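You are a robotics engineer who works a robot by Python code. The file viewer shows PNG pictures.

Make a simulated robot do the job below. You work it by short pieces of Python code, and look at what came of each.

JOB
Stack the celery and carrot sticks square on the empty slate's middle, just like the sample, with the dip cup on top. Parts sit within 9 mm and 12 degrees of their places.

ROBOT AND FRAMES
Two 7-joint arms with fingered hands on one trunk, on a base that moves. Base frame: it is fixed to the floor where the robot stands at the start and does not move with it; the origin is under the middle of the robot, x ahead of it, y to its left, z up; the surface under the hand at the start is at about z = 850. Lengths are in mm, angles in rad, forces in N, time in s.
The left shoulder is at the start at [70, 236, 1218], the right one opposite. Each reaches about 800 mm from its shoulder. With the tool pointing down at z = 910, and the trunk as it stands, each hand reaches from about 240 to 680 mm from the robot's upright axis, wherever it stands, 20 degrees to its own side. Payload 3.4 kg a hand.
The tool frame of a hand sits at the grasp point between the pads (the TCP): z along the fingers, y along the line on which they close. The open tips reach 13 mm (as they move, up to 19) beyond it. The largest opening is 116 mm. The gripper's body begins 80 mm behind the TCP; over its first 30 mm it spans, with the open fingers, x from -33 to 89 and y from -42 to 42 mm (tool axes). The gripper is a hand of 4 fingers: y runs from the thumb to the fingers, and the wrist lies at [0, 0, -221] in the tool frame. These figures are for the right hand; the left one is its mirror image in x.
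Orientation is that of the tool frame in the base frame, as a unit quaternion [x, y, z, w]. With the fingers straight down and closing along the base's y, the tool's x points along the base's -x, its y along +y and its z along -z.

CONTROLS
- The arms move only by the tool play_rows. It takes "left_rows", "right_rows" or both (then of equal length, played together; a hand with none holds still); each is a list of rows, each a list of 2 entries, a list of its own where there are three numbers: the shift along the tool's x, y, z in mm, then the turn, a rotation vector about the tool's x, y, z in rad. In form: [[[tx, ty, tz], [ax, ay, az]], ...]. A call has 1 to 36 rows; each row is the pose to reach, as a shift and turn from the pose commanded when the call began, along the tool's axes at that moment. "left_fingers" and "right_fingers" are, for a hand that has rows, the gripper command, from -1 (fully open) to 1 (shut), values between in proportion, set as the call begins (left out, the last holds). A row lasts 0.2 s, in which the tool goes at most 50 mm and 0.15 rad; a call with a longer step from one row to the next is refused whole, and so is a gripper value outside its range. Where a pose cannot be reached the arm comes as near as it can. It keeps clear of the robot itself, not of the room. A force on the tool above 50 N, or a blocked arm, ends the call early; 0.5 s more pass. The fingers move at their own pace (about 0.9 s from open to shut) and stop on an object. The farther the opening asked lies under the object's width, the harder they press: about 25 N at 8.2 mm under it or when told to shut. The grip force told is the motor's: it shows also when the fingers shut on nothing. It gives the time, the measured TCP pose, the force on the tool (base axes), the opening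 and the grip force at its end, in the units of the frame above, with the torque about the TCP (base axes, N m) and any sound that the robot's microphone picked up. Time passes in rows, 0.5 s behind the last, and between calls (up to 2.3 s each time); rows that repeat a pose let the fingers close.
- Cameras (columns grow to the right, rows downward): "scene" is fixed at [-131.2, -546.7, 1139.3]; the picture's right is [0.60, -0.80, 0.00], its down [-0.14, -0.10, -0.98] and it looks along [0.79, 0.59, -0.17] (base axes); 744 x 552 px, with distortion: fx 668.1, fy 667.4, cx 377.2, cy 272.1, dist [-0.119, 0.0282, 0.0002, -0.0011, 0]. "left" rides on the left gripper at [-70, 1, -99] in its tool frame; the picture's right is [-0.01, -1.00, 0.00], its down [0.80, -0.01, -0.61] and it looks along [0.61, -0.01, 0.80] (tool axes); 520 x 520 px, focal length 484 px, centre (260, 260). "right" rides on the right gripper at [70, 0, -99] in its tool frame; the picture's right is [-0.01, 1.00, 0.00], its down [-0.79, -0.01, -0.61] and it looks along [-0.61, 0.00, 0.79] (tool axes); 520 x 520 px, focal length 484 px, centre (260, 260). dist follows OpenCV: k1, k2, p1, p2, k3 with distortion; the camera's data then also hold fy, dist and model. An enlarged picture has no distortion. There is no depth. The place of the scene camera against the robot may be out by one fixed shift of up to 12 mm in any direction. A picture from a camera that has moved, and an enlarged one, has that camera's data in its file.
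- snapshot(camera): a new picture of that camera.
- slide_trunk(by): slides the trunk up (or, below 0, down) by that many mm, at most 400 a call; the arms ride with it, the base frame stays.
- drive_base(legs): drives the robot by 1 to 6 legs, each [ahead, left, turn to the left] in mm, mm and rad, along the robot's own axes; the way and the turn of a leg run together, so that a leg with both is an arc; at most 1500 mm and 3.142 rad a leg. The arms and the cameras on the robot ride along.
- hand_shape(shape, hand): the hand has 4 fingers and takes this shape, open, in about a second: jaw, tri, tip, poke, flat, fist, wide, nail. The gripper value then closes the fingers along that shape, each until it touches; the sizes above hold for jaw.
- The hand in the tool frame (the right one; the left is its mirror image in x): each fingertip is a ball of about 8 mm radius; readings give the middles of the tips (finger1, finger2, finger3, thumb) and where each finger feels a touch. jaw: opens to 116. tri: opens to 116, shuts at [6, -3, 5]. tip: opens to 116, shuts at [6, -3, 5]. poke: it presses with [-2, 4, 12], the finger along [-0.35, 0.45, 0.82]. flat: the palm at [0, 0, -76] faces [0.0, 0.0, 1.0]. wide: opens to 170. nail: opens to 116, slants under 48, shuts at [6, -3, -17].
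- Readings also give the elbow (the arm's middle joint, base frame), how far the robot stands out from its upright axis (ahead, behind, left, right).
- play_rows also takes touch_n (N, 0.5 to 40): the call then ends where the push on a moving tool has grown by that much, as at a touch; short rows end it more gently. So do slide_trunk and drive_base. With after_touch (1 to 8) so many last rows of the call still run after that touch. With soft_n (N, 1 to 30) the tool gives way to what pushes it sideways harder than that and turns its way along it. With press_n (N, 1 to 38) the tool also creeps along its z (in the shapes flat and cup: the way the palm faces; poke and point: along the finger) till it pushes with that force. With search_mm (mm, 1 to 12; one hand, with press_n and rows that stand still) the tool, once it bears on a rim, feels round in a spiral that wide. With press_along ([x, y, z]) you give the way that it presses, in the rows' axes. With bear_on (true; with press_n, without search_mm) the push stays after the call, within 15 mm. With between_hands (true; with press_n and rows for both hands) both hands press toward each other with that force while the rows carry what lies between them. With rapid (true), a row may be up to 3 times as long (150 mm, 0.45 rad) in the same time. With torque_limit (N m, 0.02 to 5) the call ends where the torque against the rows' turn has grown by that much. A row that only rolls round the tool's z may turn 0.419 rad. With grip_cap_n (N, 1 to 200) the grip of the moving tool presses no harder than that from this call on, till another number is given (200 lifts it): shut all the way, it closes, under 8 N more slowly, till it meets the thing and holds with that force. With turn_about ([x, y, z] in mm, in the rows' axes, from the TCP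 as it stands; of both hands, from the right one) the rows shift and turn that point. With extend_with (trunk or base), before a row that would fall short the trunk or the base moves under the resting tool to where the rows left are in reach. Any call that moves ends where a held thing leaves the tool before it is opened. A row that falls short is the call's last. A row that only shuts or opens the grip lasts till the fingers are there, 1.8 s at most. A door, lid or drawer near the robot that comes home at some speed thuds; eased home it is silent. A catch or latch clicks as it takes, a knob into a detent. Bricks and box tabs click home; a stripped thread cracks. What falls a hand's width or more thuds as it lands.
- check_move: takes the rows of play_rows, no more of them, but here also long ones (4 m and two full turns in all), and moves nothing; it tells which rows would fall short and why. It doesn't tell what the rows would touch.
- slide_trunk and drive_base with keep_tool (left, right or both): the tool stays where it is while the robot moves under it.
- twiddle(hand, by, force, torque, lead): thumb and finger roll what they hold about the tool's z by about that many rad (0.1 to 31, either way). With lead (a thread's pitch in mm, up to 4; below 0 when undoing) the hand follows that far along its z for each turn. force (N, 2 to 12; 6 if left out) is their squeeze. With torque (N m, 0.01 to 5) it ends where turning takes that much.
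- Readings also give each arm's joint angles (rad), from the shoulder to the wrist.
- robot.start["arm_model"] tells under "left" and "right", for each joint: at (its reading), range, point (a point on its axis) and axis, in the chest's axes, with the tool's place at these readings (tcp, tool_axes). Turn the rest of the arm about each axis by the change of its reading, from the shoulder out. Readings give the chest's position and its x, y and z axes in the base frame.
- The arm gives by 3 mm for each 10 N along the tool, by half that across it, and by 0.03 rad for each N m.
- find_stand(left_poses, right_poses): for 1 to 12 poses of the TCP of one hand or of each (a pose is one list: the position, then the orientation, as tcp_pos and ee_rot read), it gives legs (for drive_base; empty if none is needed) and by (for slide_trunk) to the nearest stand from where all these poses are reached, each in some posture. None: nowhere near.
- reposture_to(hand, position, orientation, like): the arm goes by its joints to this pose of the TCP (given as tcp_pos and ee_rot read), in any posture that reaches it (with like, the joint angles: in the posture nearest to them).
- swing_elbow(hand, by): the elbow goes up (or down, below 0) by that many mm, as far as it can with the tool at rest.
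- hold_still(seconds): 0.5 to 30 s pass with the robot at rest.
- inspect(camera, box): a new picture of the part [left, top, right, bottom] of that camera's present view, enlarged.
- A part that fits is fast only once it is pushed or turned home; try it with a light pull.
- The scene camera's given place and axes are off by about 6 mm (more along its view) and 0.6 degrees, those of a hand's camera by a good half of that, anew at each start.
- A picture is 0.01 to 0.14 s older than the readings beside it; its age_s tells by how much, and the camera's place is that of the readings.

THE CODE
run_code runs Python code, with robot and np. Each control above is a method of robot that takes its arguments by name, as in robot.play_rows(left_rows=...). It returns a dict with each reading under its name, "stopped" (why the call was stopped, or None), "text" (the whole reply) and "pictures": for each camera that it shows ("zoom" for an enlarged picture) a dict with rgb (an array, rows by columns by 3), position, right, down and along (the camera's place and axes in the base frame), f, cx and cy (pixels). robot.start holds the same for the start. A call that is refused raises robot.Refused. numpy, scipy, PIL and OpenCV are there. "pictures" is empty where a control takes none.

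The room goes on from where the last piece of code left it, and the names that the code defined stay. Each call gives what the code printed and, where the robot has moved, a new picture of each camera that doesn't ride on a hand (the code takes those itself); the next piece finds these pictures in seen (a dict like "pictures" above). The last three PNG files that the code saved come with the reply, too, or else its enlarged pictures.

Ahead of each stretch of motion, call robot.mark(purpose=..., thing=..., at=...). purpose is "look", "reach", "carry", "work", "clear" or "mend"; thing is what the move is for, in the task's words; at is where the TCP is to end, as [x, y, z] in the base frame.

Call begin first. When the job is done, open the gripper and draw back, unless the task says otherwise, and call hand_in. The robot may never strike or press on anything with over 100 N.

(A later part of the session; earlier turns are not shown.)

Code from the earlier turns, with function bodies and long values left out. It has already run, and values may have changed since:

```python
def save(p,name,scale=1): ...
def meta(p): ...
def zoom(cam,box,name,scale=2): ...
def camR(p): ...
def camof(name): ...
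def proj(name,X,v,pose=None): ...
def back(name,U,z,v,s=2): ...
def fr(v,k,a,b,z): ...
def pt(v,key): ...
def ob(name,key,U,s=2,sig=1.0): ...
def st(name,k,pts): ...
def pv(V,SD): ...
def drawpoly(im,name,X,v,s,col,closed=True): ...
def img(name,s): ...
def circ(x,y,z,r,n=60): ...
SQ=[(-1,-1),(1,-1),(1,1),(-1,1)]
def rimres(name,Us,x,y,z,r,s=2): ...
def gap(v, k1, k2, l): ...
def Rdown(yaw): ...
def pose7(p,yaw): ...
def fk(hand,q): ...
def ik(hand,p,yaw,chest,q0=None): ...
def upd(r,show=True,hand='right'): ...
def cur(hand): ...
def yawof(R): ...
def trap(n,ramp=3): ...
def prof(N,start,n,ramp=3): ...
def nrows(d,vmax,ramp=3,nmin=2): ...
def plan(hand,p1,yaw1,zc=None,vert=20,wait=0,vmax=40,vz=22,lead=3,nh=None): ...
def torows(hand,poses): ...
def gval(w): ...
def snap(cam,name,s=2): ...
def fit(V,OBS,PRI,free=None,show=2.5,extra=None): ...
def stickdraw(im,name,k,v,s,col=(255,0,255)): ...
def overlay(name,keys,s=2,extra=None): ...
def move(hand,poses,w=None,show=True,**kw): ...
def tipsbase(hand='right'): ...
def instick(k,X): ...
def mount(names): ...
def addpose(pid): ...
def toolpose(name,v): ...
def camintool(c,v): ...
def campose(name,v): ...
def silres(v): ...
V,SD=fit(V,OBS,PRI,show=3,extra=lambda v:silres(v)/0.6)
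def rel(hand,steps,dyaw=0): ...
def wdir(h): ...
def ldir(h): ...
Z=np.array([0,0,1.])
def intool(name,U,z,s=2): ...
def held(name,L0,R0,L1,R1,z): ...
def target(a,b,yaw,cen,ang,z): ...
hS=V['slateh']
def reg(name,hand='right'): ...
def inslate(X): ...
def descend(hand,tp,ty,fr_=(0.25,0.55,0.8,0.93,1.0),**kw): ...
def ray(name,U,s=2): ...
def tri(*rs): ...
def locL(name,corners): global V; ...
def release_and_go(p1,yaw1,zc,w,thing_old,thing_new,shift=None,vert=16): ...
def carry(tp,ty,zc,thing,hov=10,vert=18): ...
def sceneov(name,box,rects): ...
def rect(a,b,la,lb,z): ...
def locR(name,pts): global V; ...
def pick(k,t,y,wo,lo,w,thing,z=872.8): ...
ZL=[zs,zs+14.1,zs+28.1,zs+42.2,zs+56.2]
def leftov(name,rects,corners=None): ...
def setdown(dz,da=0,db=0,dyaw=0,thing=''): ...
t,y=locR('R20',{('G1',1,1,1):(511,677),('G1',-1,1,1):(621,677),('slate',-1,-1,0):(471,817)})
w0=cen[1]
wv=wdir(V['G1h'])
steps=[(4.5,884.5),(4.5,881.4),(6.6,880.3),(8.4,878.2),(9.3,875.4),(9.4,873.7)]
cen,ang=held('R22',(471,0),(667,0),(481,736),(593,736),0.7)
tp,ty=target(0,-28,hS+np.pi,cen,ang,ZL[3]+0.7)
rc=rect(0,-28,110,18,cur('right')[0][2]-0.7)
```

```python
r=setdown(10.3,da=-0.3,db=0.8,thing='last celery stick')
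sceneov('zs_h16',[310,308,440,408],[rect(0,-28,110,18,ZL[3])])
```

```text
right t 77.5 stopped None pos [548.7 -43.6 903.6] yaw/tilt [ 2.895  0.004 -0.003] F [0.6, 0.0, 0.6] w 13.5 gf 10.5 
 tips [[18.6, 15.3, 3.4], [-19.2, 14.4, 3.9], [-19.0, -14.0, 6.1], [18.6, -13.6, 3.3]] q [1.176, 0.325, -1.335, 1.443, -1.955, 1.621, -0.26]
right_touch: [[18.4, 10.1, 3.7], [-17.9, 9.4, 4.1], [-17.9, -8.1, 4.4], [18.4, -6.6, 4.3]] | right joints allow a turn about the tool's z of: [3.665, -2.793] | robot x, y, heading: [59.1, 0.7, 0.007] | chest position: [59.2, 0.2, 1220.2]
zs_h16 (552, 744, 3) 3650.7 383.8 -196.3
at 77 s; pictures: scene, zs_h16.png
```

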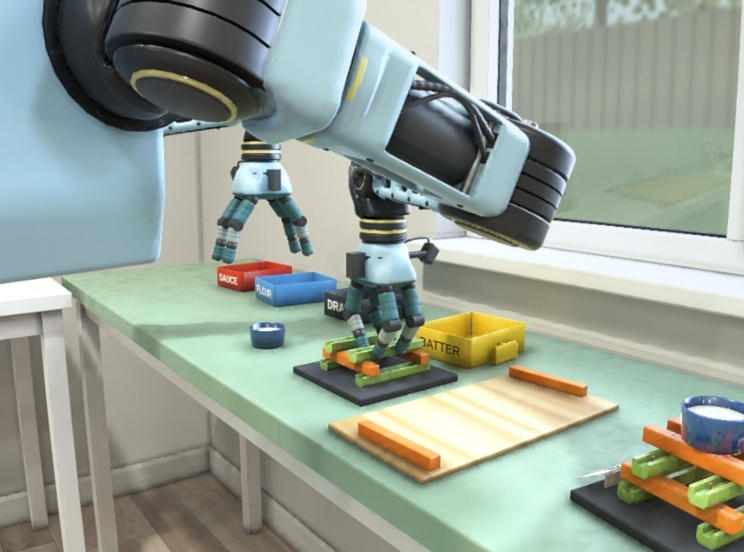

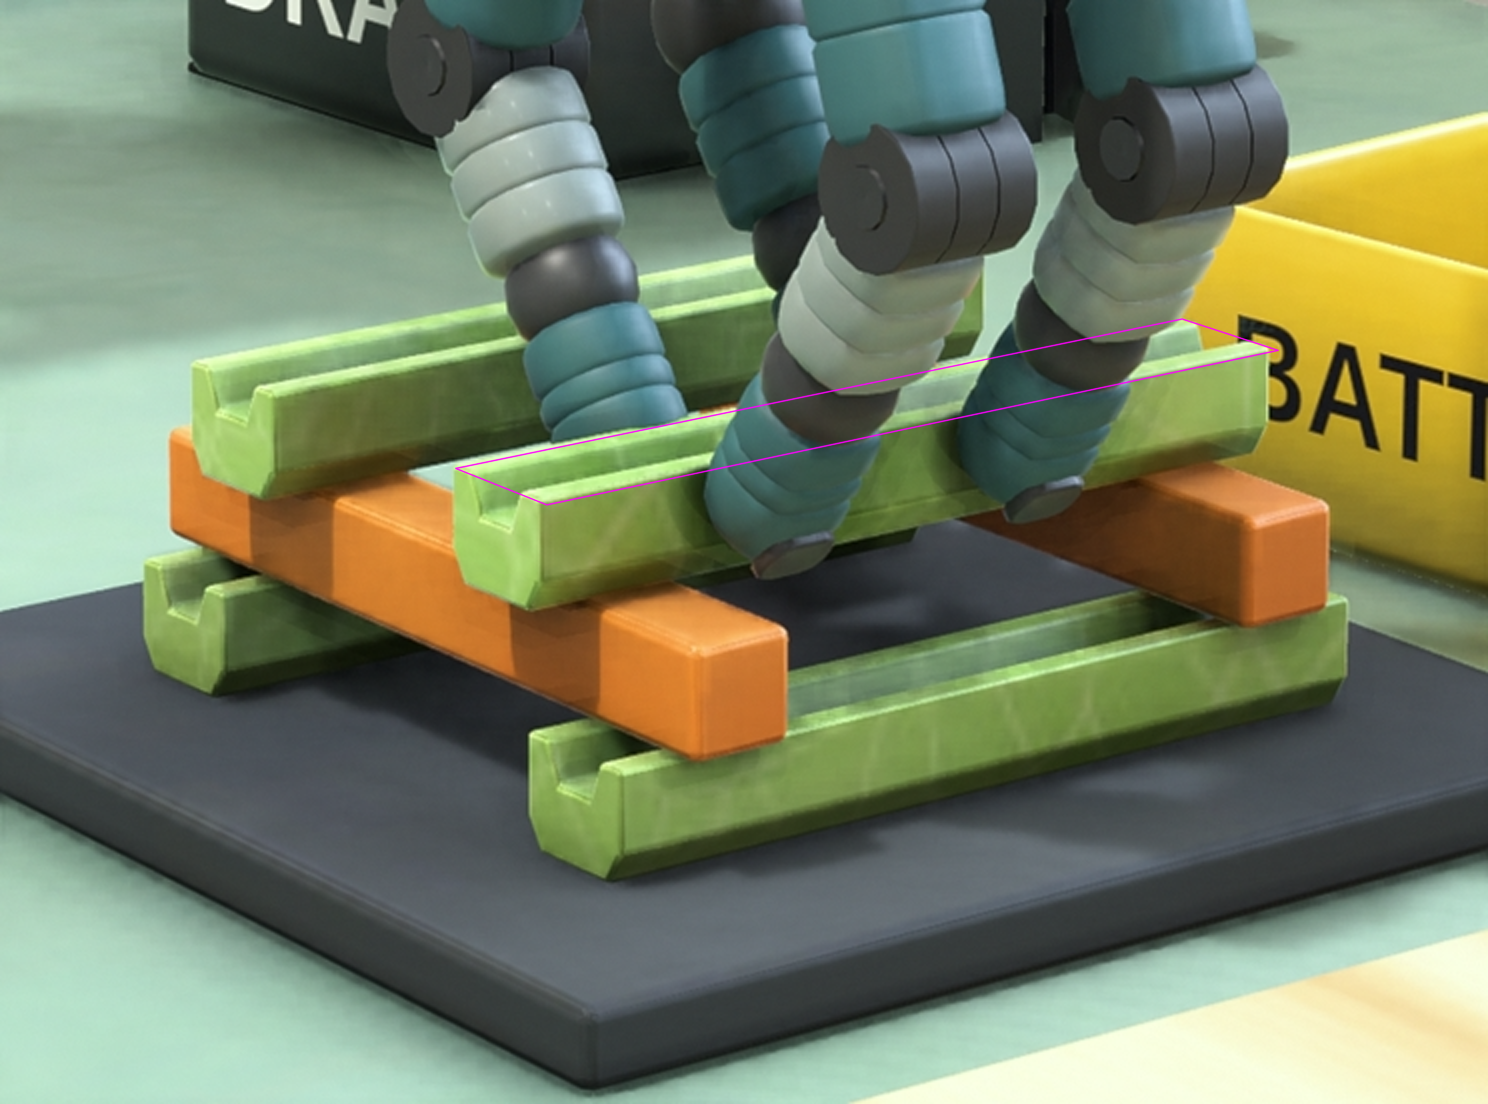

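```python
g=fr(V,'C4',0,0,888)
release_and_go(g,V['C4h']+np.pi/2,930,25,'placed celery stick','carrot stick',vert=19)
snap('right','R24'); reg('R24'); overlay('R24',['C4']); print(instick('C4',tipsbase()))
```

```text
right t 82.4 stopped None pos [ 650.7 -230.8  886.3] yaw/tilt [ 1.389 -0.002  0.007] F [0.8, -0.2, -0.2] w 24.7 gf 0.0 
 tips [[19.5, 20.9, 4.8], [-19.3, 20.1, 5.5], [-19.6, -20.1, 4.6], [19.0, -20.2, 4.9]] q [1.161, 0.487, -1.159, 1.009, -1.981, 1.539, 0.632]
right joints allow a turn about the tool's z of: [2.443, -3.665] | robot x, y, heading: [59.1, 0.7, 0.007] | chest position: [59.7, -0.5, 1220.0]
[[-22.  -21.  881.3]
 [-21.1  17.8 880.9]
 [ 19.1  18.1 881.9]
 [ 19.1 -20.5 881.3]]
at 82 s; pictures: scene, R24.png
```

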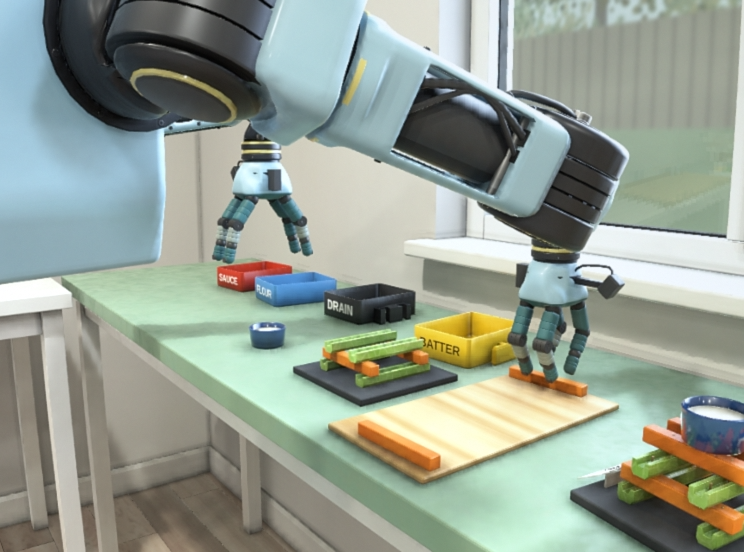

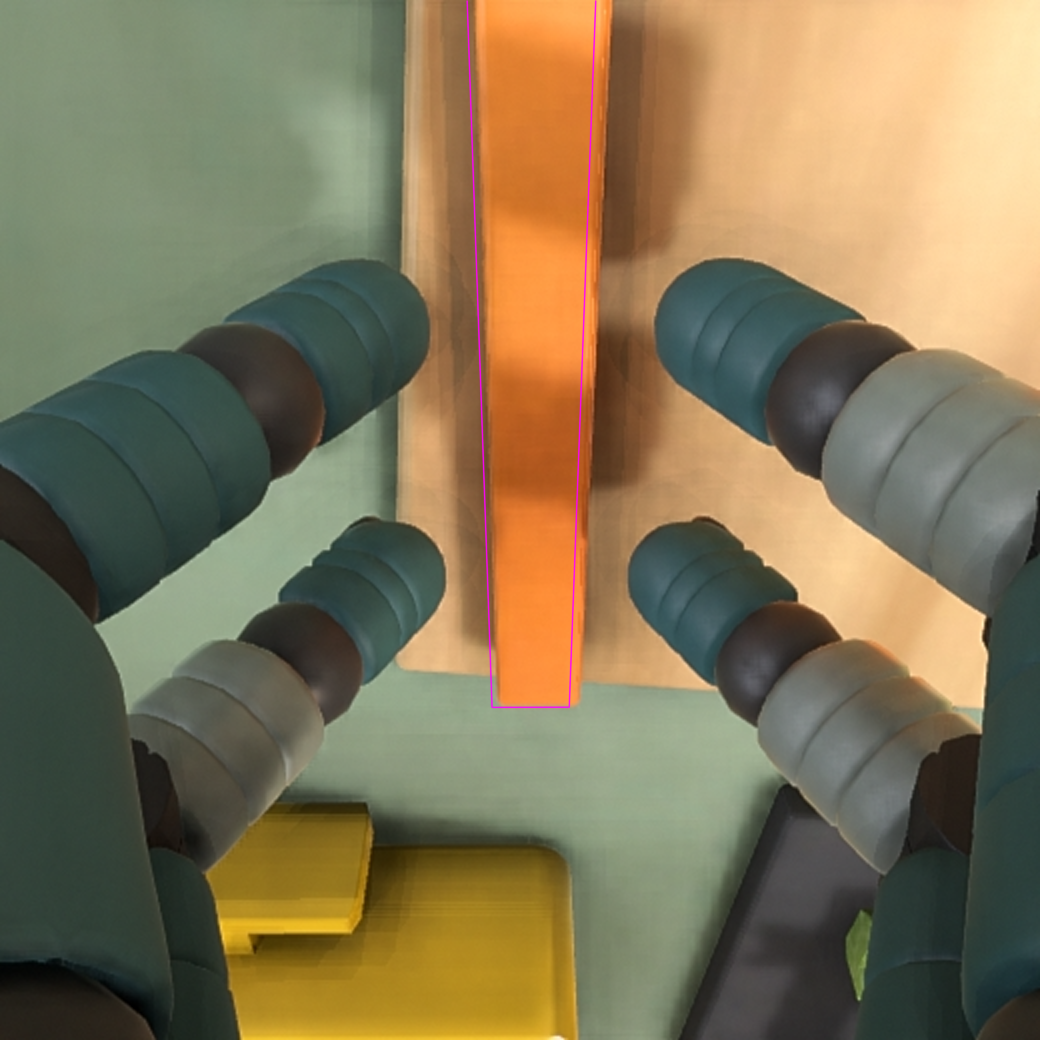

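```python
t,y=locR('R24',{('C4',1,1,1):(500,708),('C4',-1,1,1):(578,708),('slate',1,-1,0):(783,783),('board',1,1,1):(395,669)})
r=pick('C4',t,y,0,0,None,'carrot stick',z=874.0)
snap('right','R25'); reg('R25'); overlay('R25',['C4'])
```

```text
rms 1.4947441006127937
R24 ('board', 1, 1, 1) [3.1 2.1]
tool [ 652.  -230.   885.6] reading [ 650.7 -230.8  886.3] yaw 1.391
step [  0.1   0.5 -11.6]
right t 83.8 stopped None pos [ 651.7 -230.9  876.2] yaw/tilt [ 1.391e+00 -1.000e-03  6.000e-03] F [1.2, 0.0, 0.1] w 24.7 gf 0.0 
 tips [[19.5, 20.9, 4.8], [-19.3, 20.1, 5.5], [-19.6, -20.1, 4.6], [19.0, -20.2, 4.9]] q [1.15, 0.473, -1.166, 0.979, -1.986, 1.515, 0.62]
right joints allow a turn about the tool's z of: [2.443, -3.665] | robot x, y, heading: [59.1, 0.7, 0.007] | chest position: [59.7, -0.5, 1220.0]
right t 85.3 stopped None pos [ 651.5 -230.5  875.7] yaw/tilt [ 1.391e+00 -1.000e-03  6.000e-03] F [0.0, 0.1, 0.0] w 11.8 gf 10.3 
 tips [[19.6, 11.5, 3.5], [-19.3, 12.7, 3.9], [-19.1, -12.9, 4.0], [18.9, -12.5, 4.9]] q [1.148, 0.473, -1.166, 0.981, -1.988, 1.515, 0.621]
left_mean force: [0.04, 0.06, 0.12] | right_mean force: [-0.1, -0.2, 0.2] | right_touch: [[18.9, 6.9, 4.4], [-18.8, 7.0, 4.1], [-19.0, -5.7, 4.2], [19.5, -7.8, 4.2]] | right joints allow a turn about the tool's z of: [2.443, -3.665] | robot x, y, heading: [59.1, 0.7, 0.007] | chest position: [59.7, -0.4, 1220.0]
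at 85 s; pictures: scene, R25.png
```

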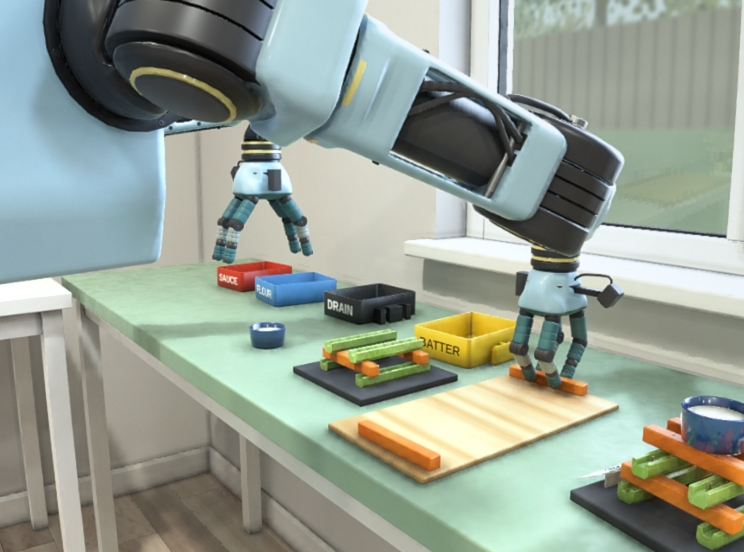

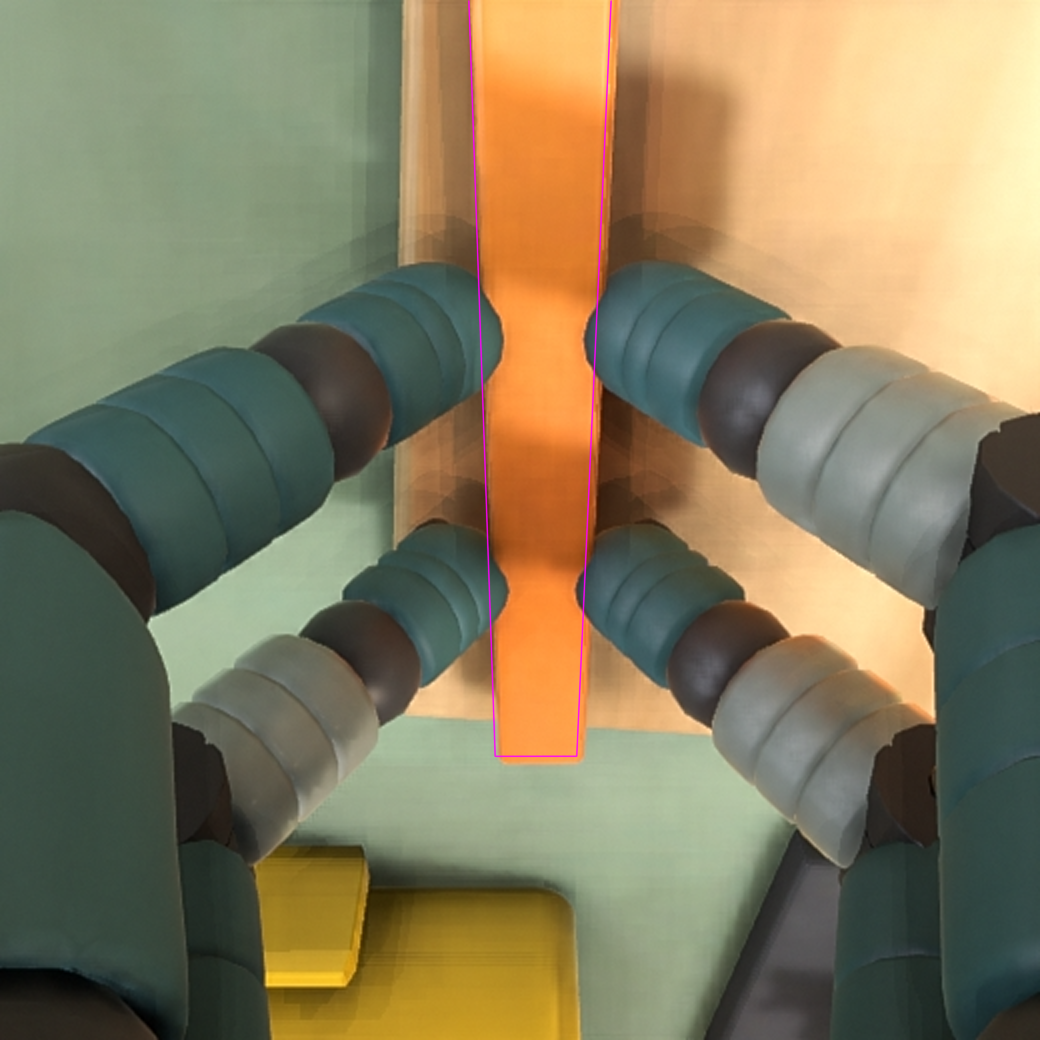

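```python
cen,ang=held('R25',(471,0),(620,0),(497,764),(583,764),2.3)
tp,ty=target(17.3,0,hS+np.pi/2,cen,ang,ZL[4]+2.3); print(tp,ty)
carry(tp,ty,942,'carrot stick',vert=34)
snap('right','R26'); reg('R26')
rc=rect(17.3,0,14,110,cur('right')[0][2]-2.3)
sceneov('zs_h17',[310,300,440,400],[rc])
zoom('left',[200,270,460,440],'L26'); reg('L26','left'); leftov('L26',[rc,rect(0,28,110,18,ZL[3]),rect(0,-28,110,18,ZL[3])])
```

```text
widths 13.5 13.6 centre [-0.5  0.2  2.3] ang -0.001
[579.24742031 -26.06634758 918.79685353] 1.3006990276978927
right t 88.2 stopped None pos [579.7 -25.  929.5] yaw/tilt [ 1.3   -0.007 -0.002] F [-0.8, -0.8, -0.5] w 11.1 gf 9.8 
 tips [[19.6, 11.5, 3.5], [-19.3, 12.7, 3.9], [-19.1, -12.9, 4.0], [18.9, -12.5, 4.9]] q [1.185, 0.182, -1.204, 1.251, -2.033, 1.707, 1.237]
right_touch: [[18.9, 7.3, 3.5], [-19.1, 6.8, 3.6], [-18.6, -6.2, 3.6], [19.2, -7.0, 4.0]] | right joints allow a turn about the tool's z of: [2.094, -4.189] | robot x, y, heading: [59.1, 0.7, 0.007] | chest position: [57.9, 0.5, 1214.9]
zs_h17 (552, 744, 3) 3653.8 383.8 -152.7
L26 (520, 520, 3) 968.2 120.0 70.0
rms 0.395425883641805
at 88 s; pictures: scene, R26.png, zs_h17.png, L26.png
```

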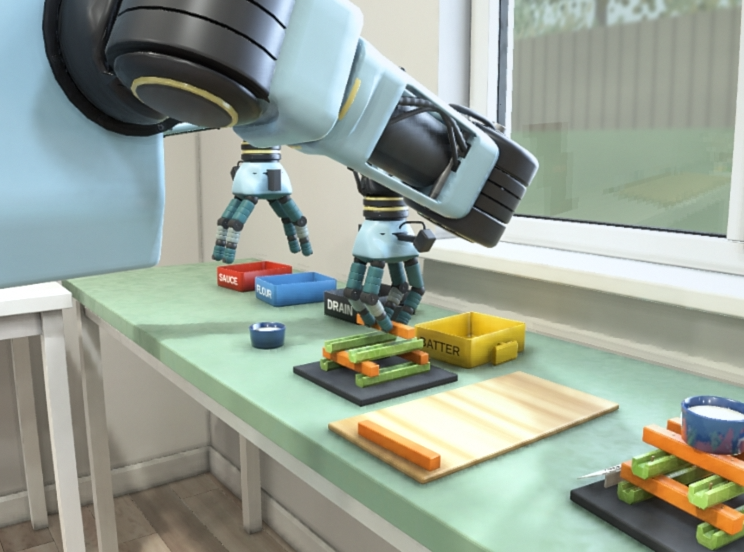

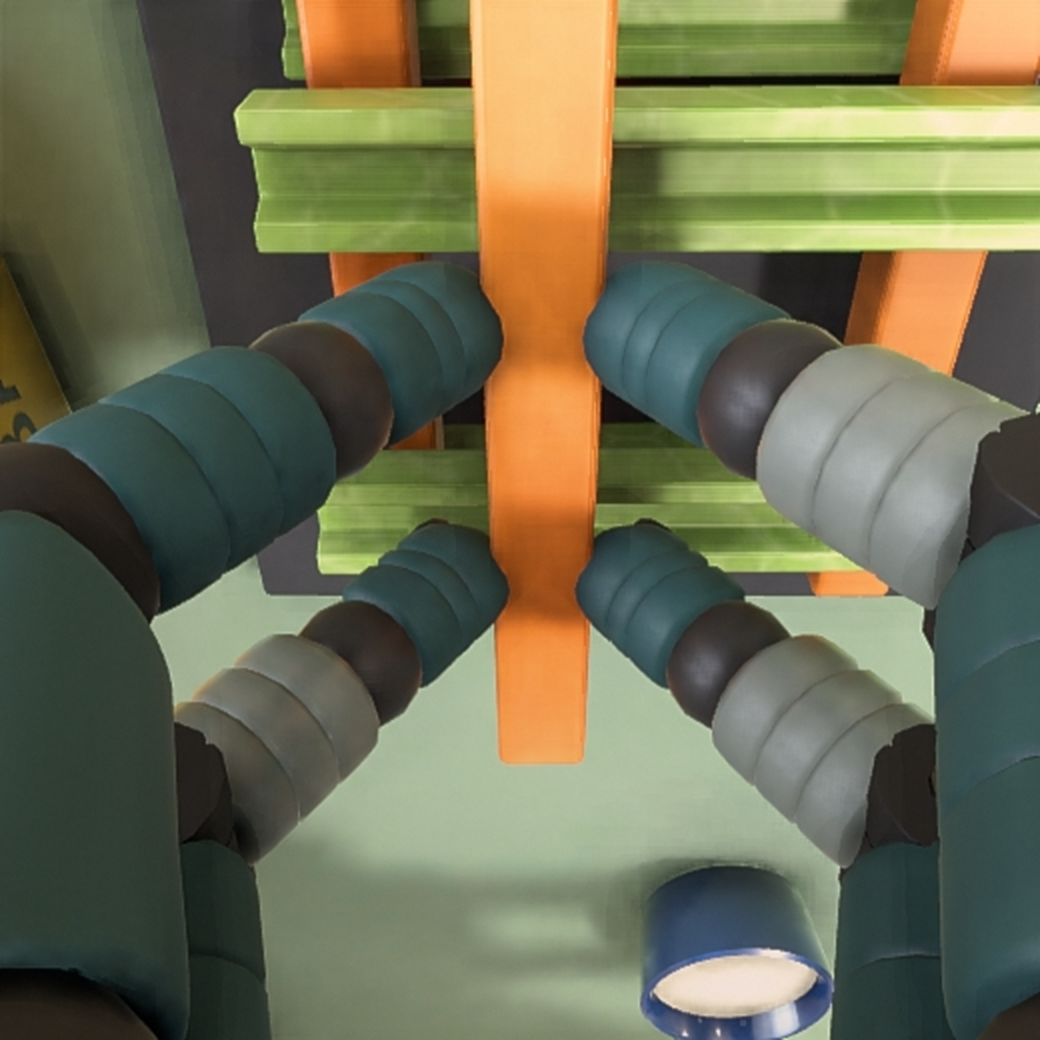

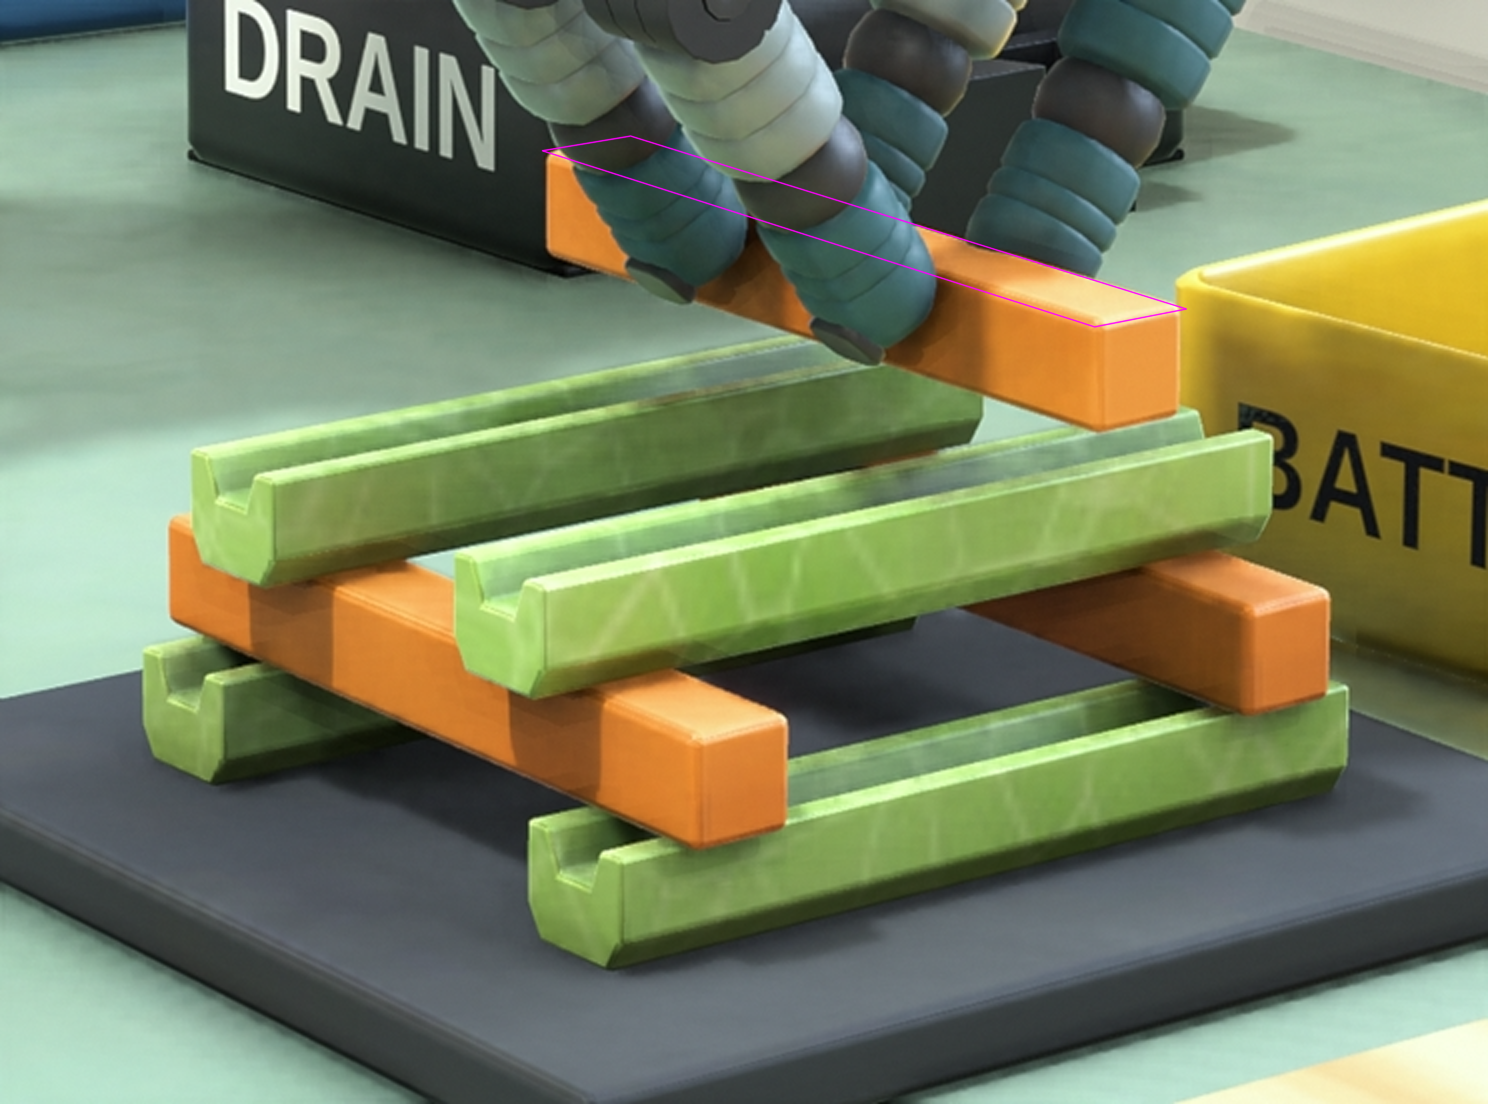

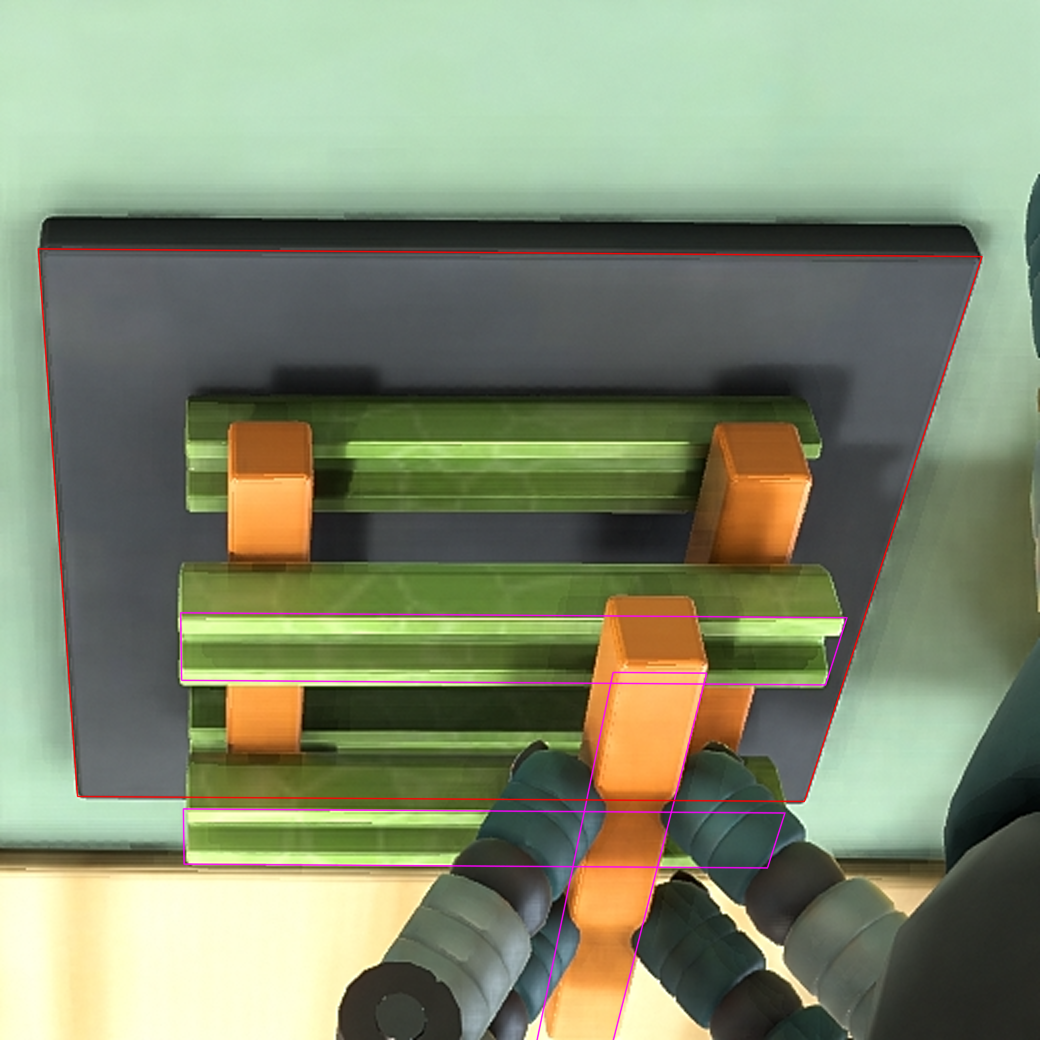

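```python
r=setdown(10.8,da=-0.8,db=-0.8,thing='carrot stick')
sceneov('zs_h18',[310,300,440,400],[rect(17.3,0,14,110,ZL[4])])
```

```text
right t 89.7 stopped None pos [579.1 -26.3 918. ] yaw/tilt [ 1.3e+00 -6.0e-03 -1.0e-03] F [0.4, 0.3, 0.2] w 11.1 gf 9.9 
 tips [[19.6, 11.5, 3.5], [-19.3, 12.7, 3.9], [-19.1, -12.9, 4.0], [18.9, -12.5, 4.9]] q [1.168, 0.188, -1.215, 1.255, -2.042, 1.686, 1.237]
right_touch: [[19.2, 6.4, 3.6], [-19.4, 7.6, 4.3], [-19.1, -6.2, 4.1], [18.6, -6.7, 4.3]] | right joints allow a turn about the tool's z of: [2.094, -4.189] | robot x, y, heading: [59.1, 0.7, 0.007] | chest position: [57.7, 0.6, 1214.9]
zs_h18 (552, 744, 3) 3653.8 383.8 -152.7
at 90 s; pictures: scene, zs_h18.png
```

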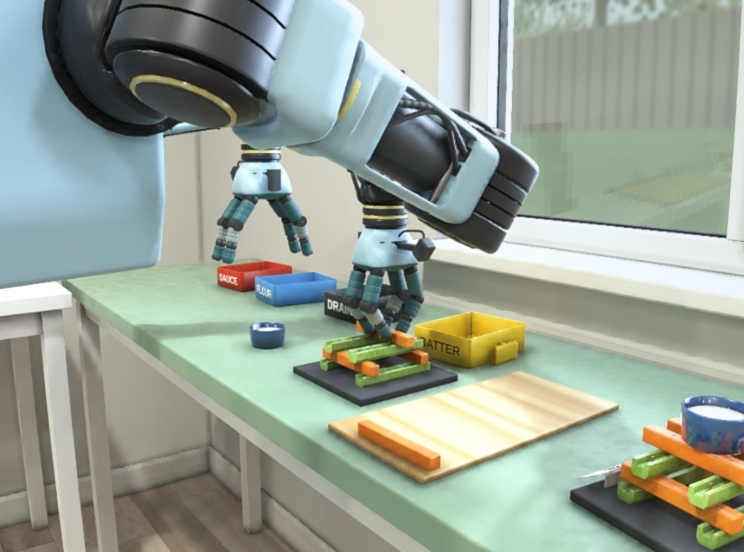

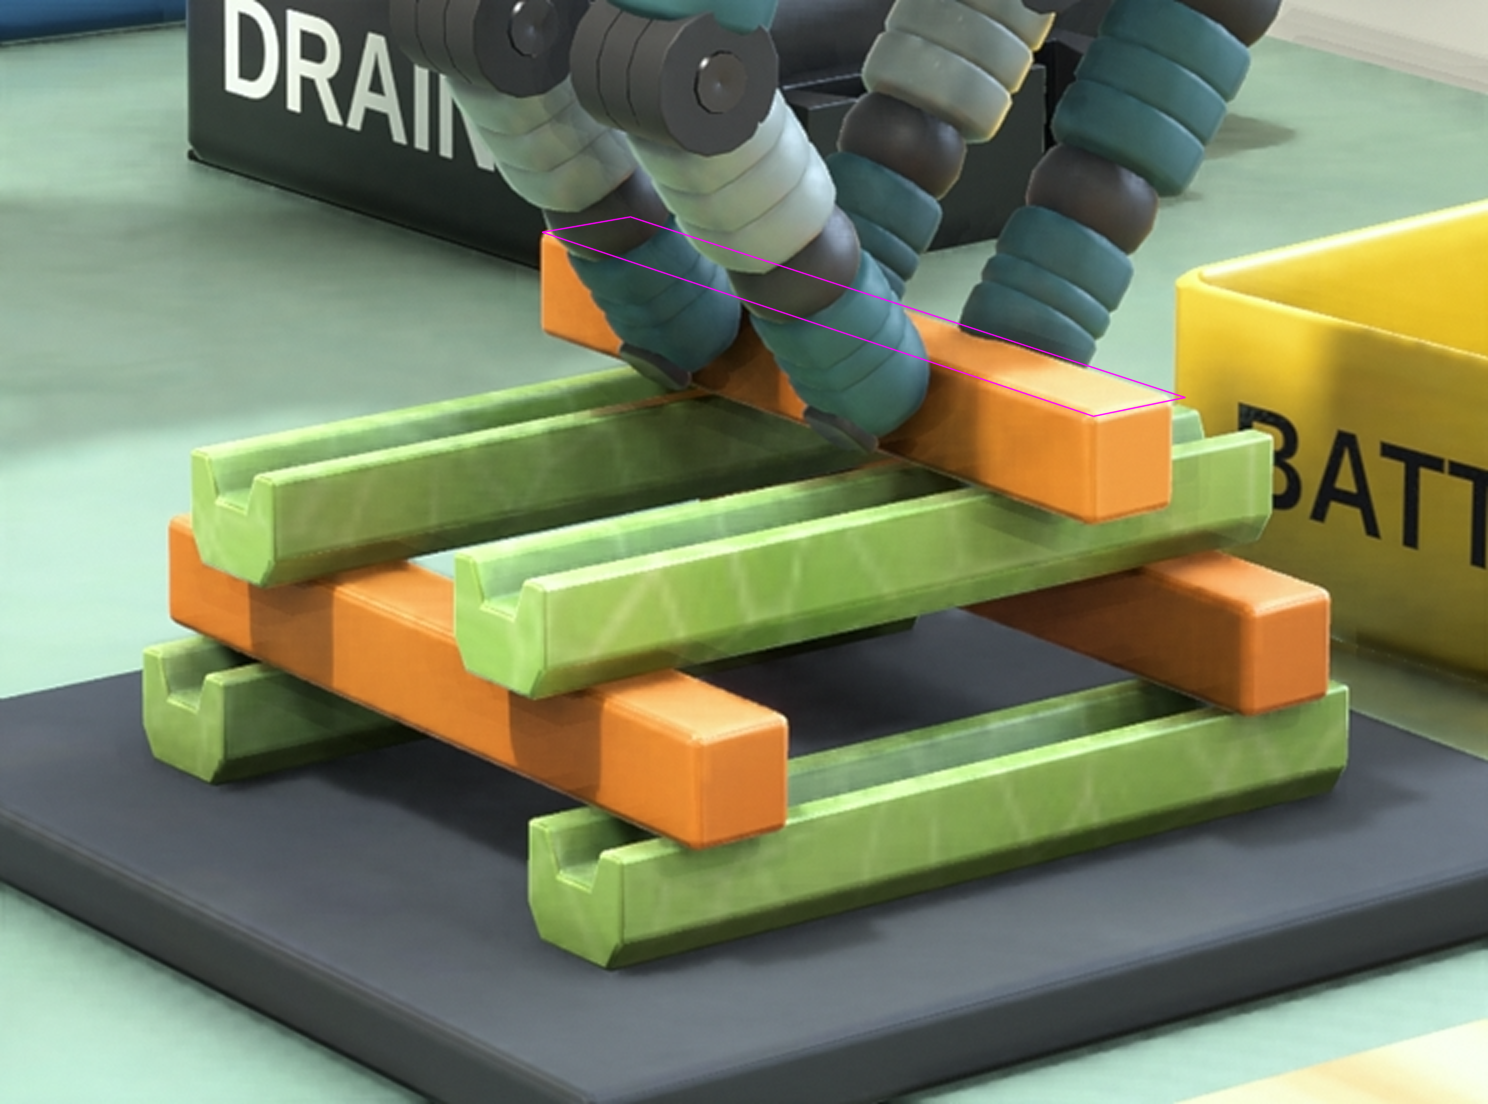

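```python
g=fr(V,'C1',0,0,888)
release_and_go(g,V['C1h']+np.pi/2,942,22,'placed carrot stick','last carrot stick',vert=17)
snap('right','R27'); reg('R27'); overlay('R27',['C1']); print(instick('C1',tipsbase()))
zoom('left',[200,280,460,480],'L27'); reg('L27','left')
```

```text
right t 93.8 stopped None pos [ 380.2 -189.2  889.6] yaw/tilt [ 1.33e+00  7.00e-03 -1.00e-03] F [-1.1, 0.5, -0.4] w 21.5 gf 0.1 
 tips [[19.1, 18.6, 4.5], [-18.8, 18.9, 3.1], [-19.1, -19.1, 4.8], [18.6, -19.6, 5.0]] q [0.801, 1.066, -1.185, 2.342, -2.03, 1.595, 1.44]
right joints allow a turn about the tool's z of: [1.571, -4.538] | robot x, y, heading: [59.1, 0.7, 0.007] | chest position: [59.3, -0.6, 1217.4]
[[-19.  -19.7 885.3]
 [-19.2  18.2 886.6]
 [ 18.8  18.3 884.6]
 [ 19.2 -19.4 884.5]]
L27 (520, 520, 3) 968.2 120.0 20.0
at 94 s; pictures: scene, R27.png, L27.png
```

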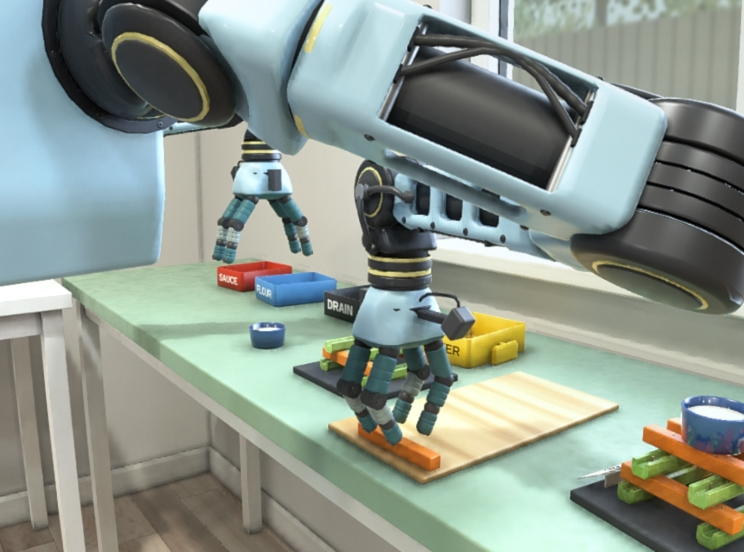

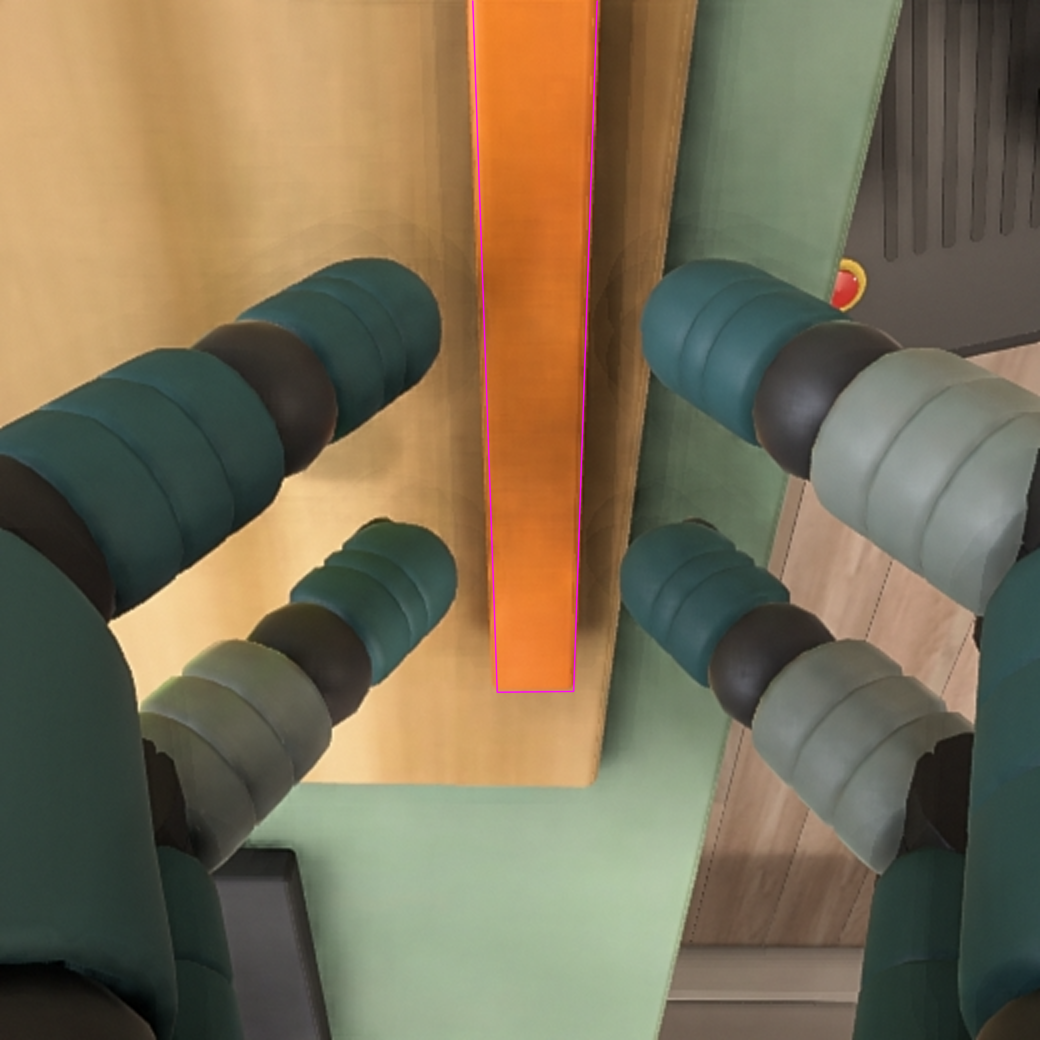

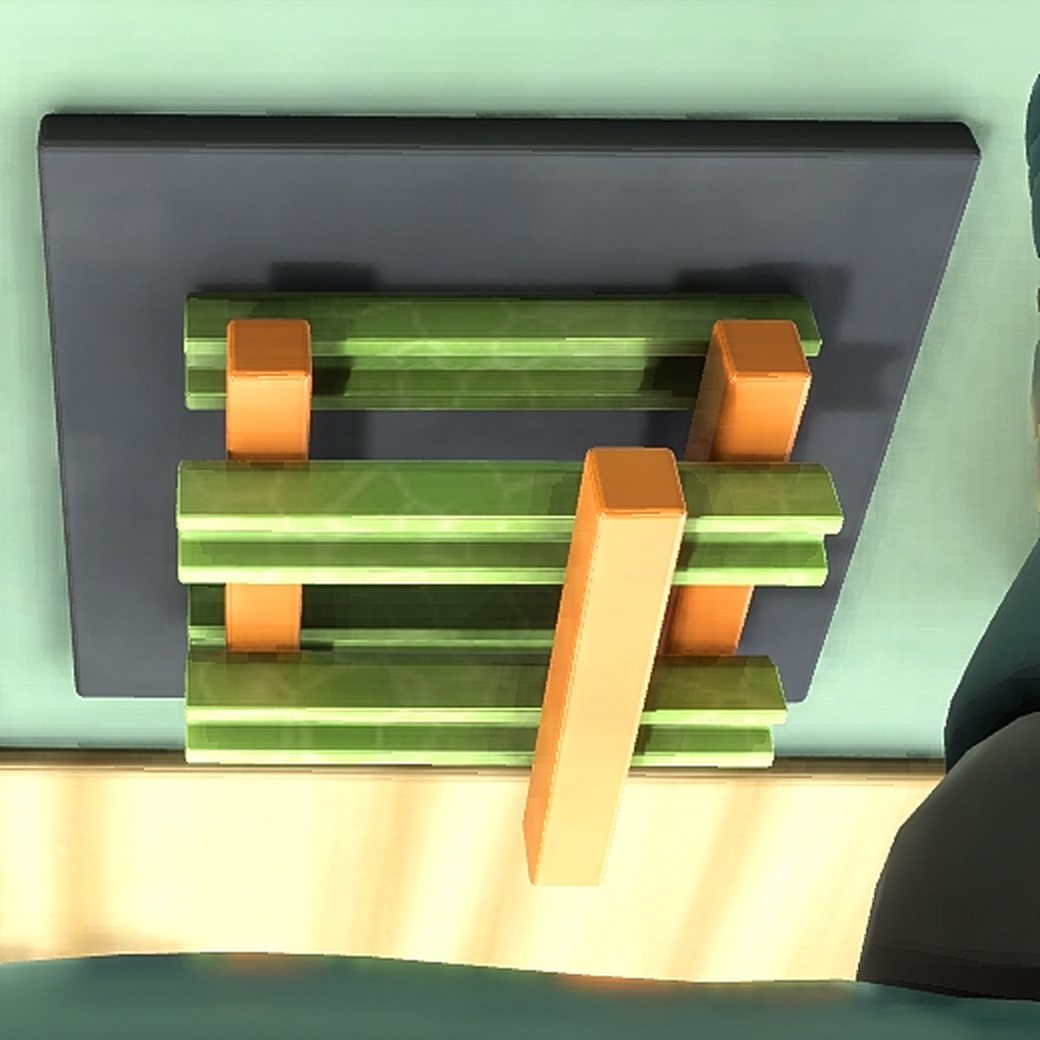

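```python
locL('L27',{(-1,1):(38,146),(1,1):(981,155),(1,-1):(804,702),(-1,-1):(76,696)})
print('top carrot',inslate(np.array([back('L27',U,ZL[4],V) for U in[(597,513),(688,514),(531,885),(602,886)]])).tolist())
t,y=locR('R27',{('C1',1,1,1):(497,691),('C1',-1,1,1):(573,691),('slate',-1,-1,0):(295,848)})
r=pick('C1',t,y,0,0,None,'last carrot stick',z=874.3)
snap('right','R28'); reg('R28'); overlay('R28',['C1'])
```

```text
rms 0.3042369702789583
top carrot [[9.6, 54.9, 916.5], [23.6, 54.9, 916.5], [10.7, -54.3, 916.5], [24.1, -54.4, 916.5]]
rms 0.40745173310935534
tool [ 380.2 -188.6  889.3] reading [ 380.2 -189.2  889.6] yaw 1.331
step [  0.5   0.  -15. ]
right t 95.3 stopped None pos [ 379.8 -189.9  873.8] yaw/tilt [1.338e+00 8.000e-03 1.000e-03] F [-0.2, -0.3, -0.5] w 21.5 gf 0.0 
 tips [[19.1, 18.6, 4.5], [-18.8, 18.9, 3.1], [-19.1, -19.1, 4.8], [18.6, -19.6, 5.0]] q [0.775, 1.058, -1.21, 2.313, -2.07, 1.564, 1.419]
right joints allow a turn about the tool's z of: [1.92, -4.538] | robot x, y, heading: [59.1, 0.7, 0.007] | chest position: [59.2, -0.6, 1217.4]
right t 96.5 stopped None pos [ 379.9 -190.1  873.6] yaw/tilt [1.338e+00 8.000e-03 1.000e-03] F [-0.1, 0.0, -0.3] w 10.7 gf 9.7 
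 tips [[19.1, 13.5, 3.7], [-18.9, 13.5, 4.3], [-18.9, -11.5, 4.1], [18.9, -11.2, 3.5]] q [0.775, 1.058, -1.21, 2.313, -2.072, 1.564, 1.419]
left_mean force: [0.2, 0.02, 0.13] | right_mean force: [-0.22, 0.19, 0.08] | right_touch: [[19.1, 8.3, 3.9], [-18.0, 7.2, 3.9], [-18.6, -6.7, 4.3], [18.3, -4.7, 4.3]] | right joints allow a turn about the tool's z of: [1.92, -4.538] | robot x, y, heading: [59.1, 0.7, 0.007] | chest position: [59.3, -0.6, 1217.4]
at 97 s; pictures: scene, R28.png
```

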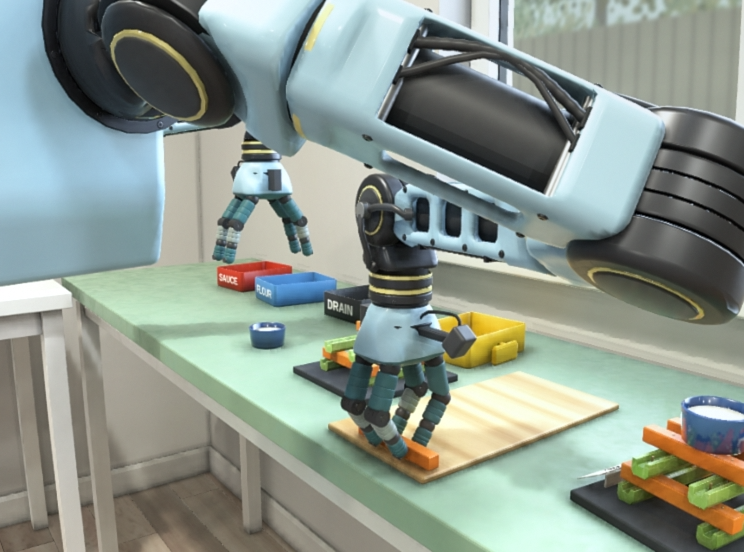

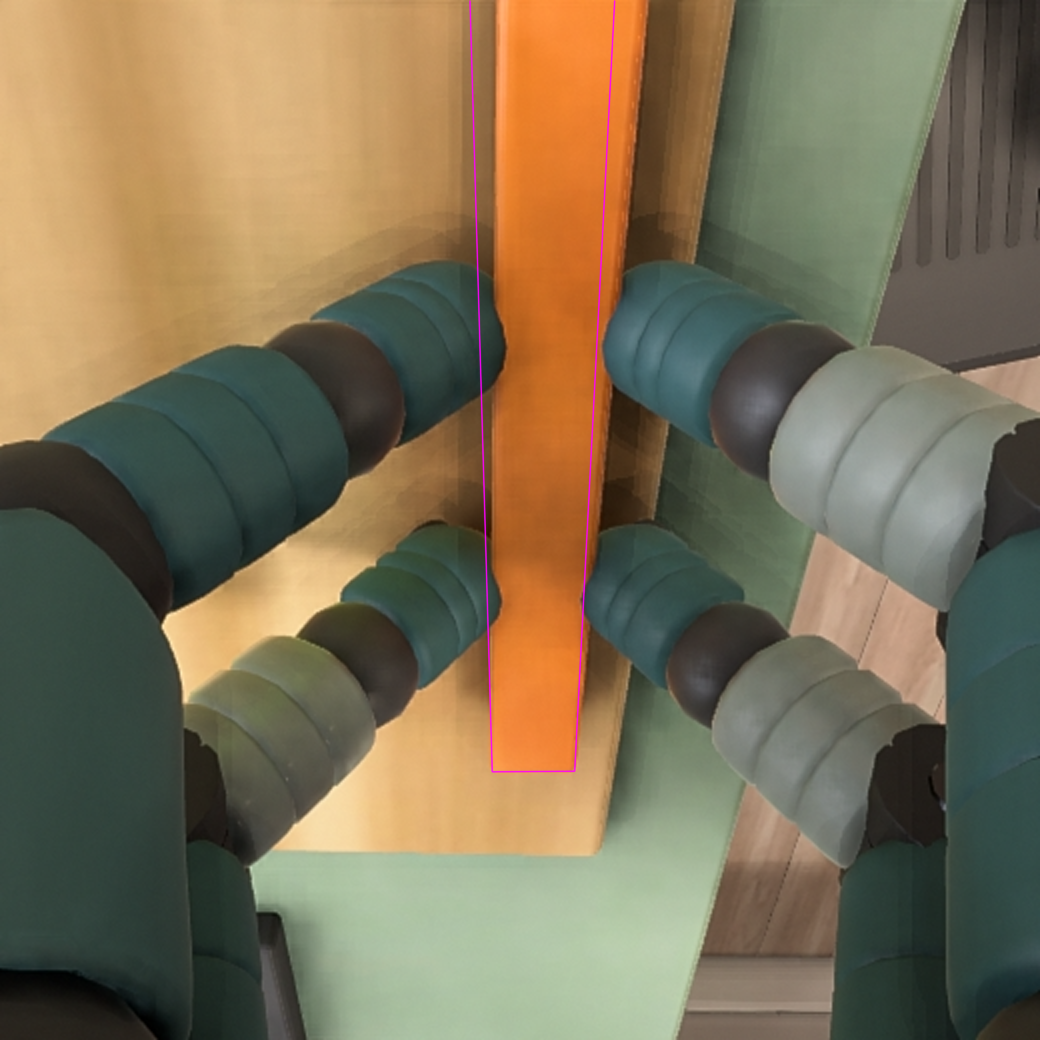

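```python
cen,ang=held('R28',(496,0),(648,0),(491,771),(577,771),1.3)
tp,ty=target(-18.0,0,hS+np.pi/2,cen,ang,ZL[4]+1.3); print(tp,ty)
carry(tp,ty,944,'last carrot stick',hov=15,vert=30)
snap('right','R29'); reg('R29')
rc=rect(-18,0,14,110,cur('right')[0][2]-1.3)
sceneov('zs_h19',[305,300,435,400],[rc])
zoom('left',[200,280,460,480],'L29'); reg('L29','left'); leftov('L29',[rc,rect(17,0,14,110,ZL[4])],{(-1,1):(39,148),(1,1):(982,156),(1,-1):(805,703),(-1,-1):(77,697)})
```

```text
widths 13.6 13.5 centre [-0.9  0.9  1.3] ang 0.029
[545.81154486 -17.32731649 917.79685353] 1.3312490669988941
right t 99.4 stopped None pos [546.3 -15.2 932.6] yaw/tilt [ 1.33e+00 -1.00e-03 -4.00e-03] F [0.4, -0.9, -0.6] w 10.6 gf 9.3 
 tips [[19.1, 13.5, 3.7], [-18.9, 13.5, 4.3], [-18.9, -11.5, 4.1], [18.9, -11.2, 3.5]] q [1.173, 0.227, -1.246, 1.417, -2.0, 1.724, 1.333]
right_touch: [[19.1, 7.4, 3.4], [-17.8, 6.4, 3.8], [-19.4, -6.1, 3.6], [18.4, -5.4, 4.4]] | right joints allow a turn about the tool's z of: [1.92, -4.363] | robot x, y, heading: [59.1, 0.7, 0.007] | chest position: [58.7, 0.8, 1218.4]
zs_h19 (552, 744, 3) 3653.8 411.3 -152.7
L29 (520, 520, 3) 968.2 120.0 20.0
rms 0.4652881007914955
at 99 s; pictures: scene, R29.png, zs_h19.png, L29.png
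```

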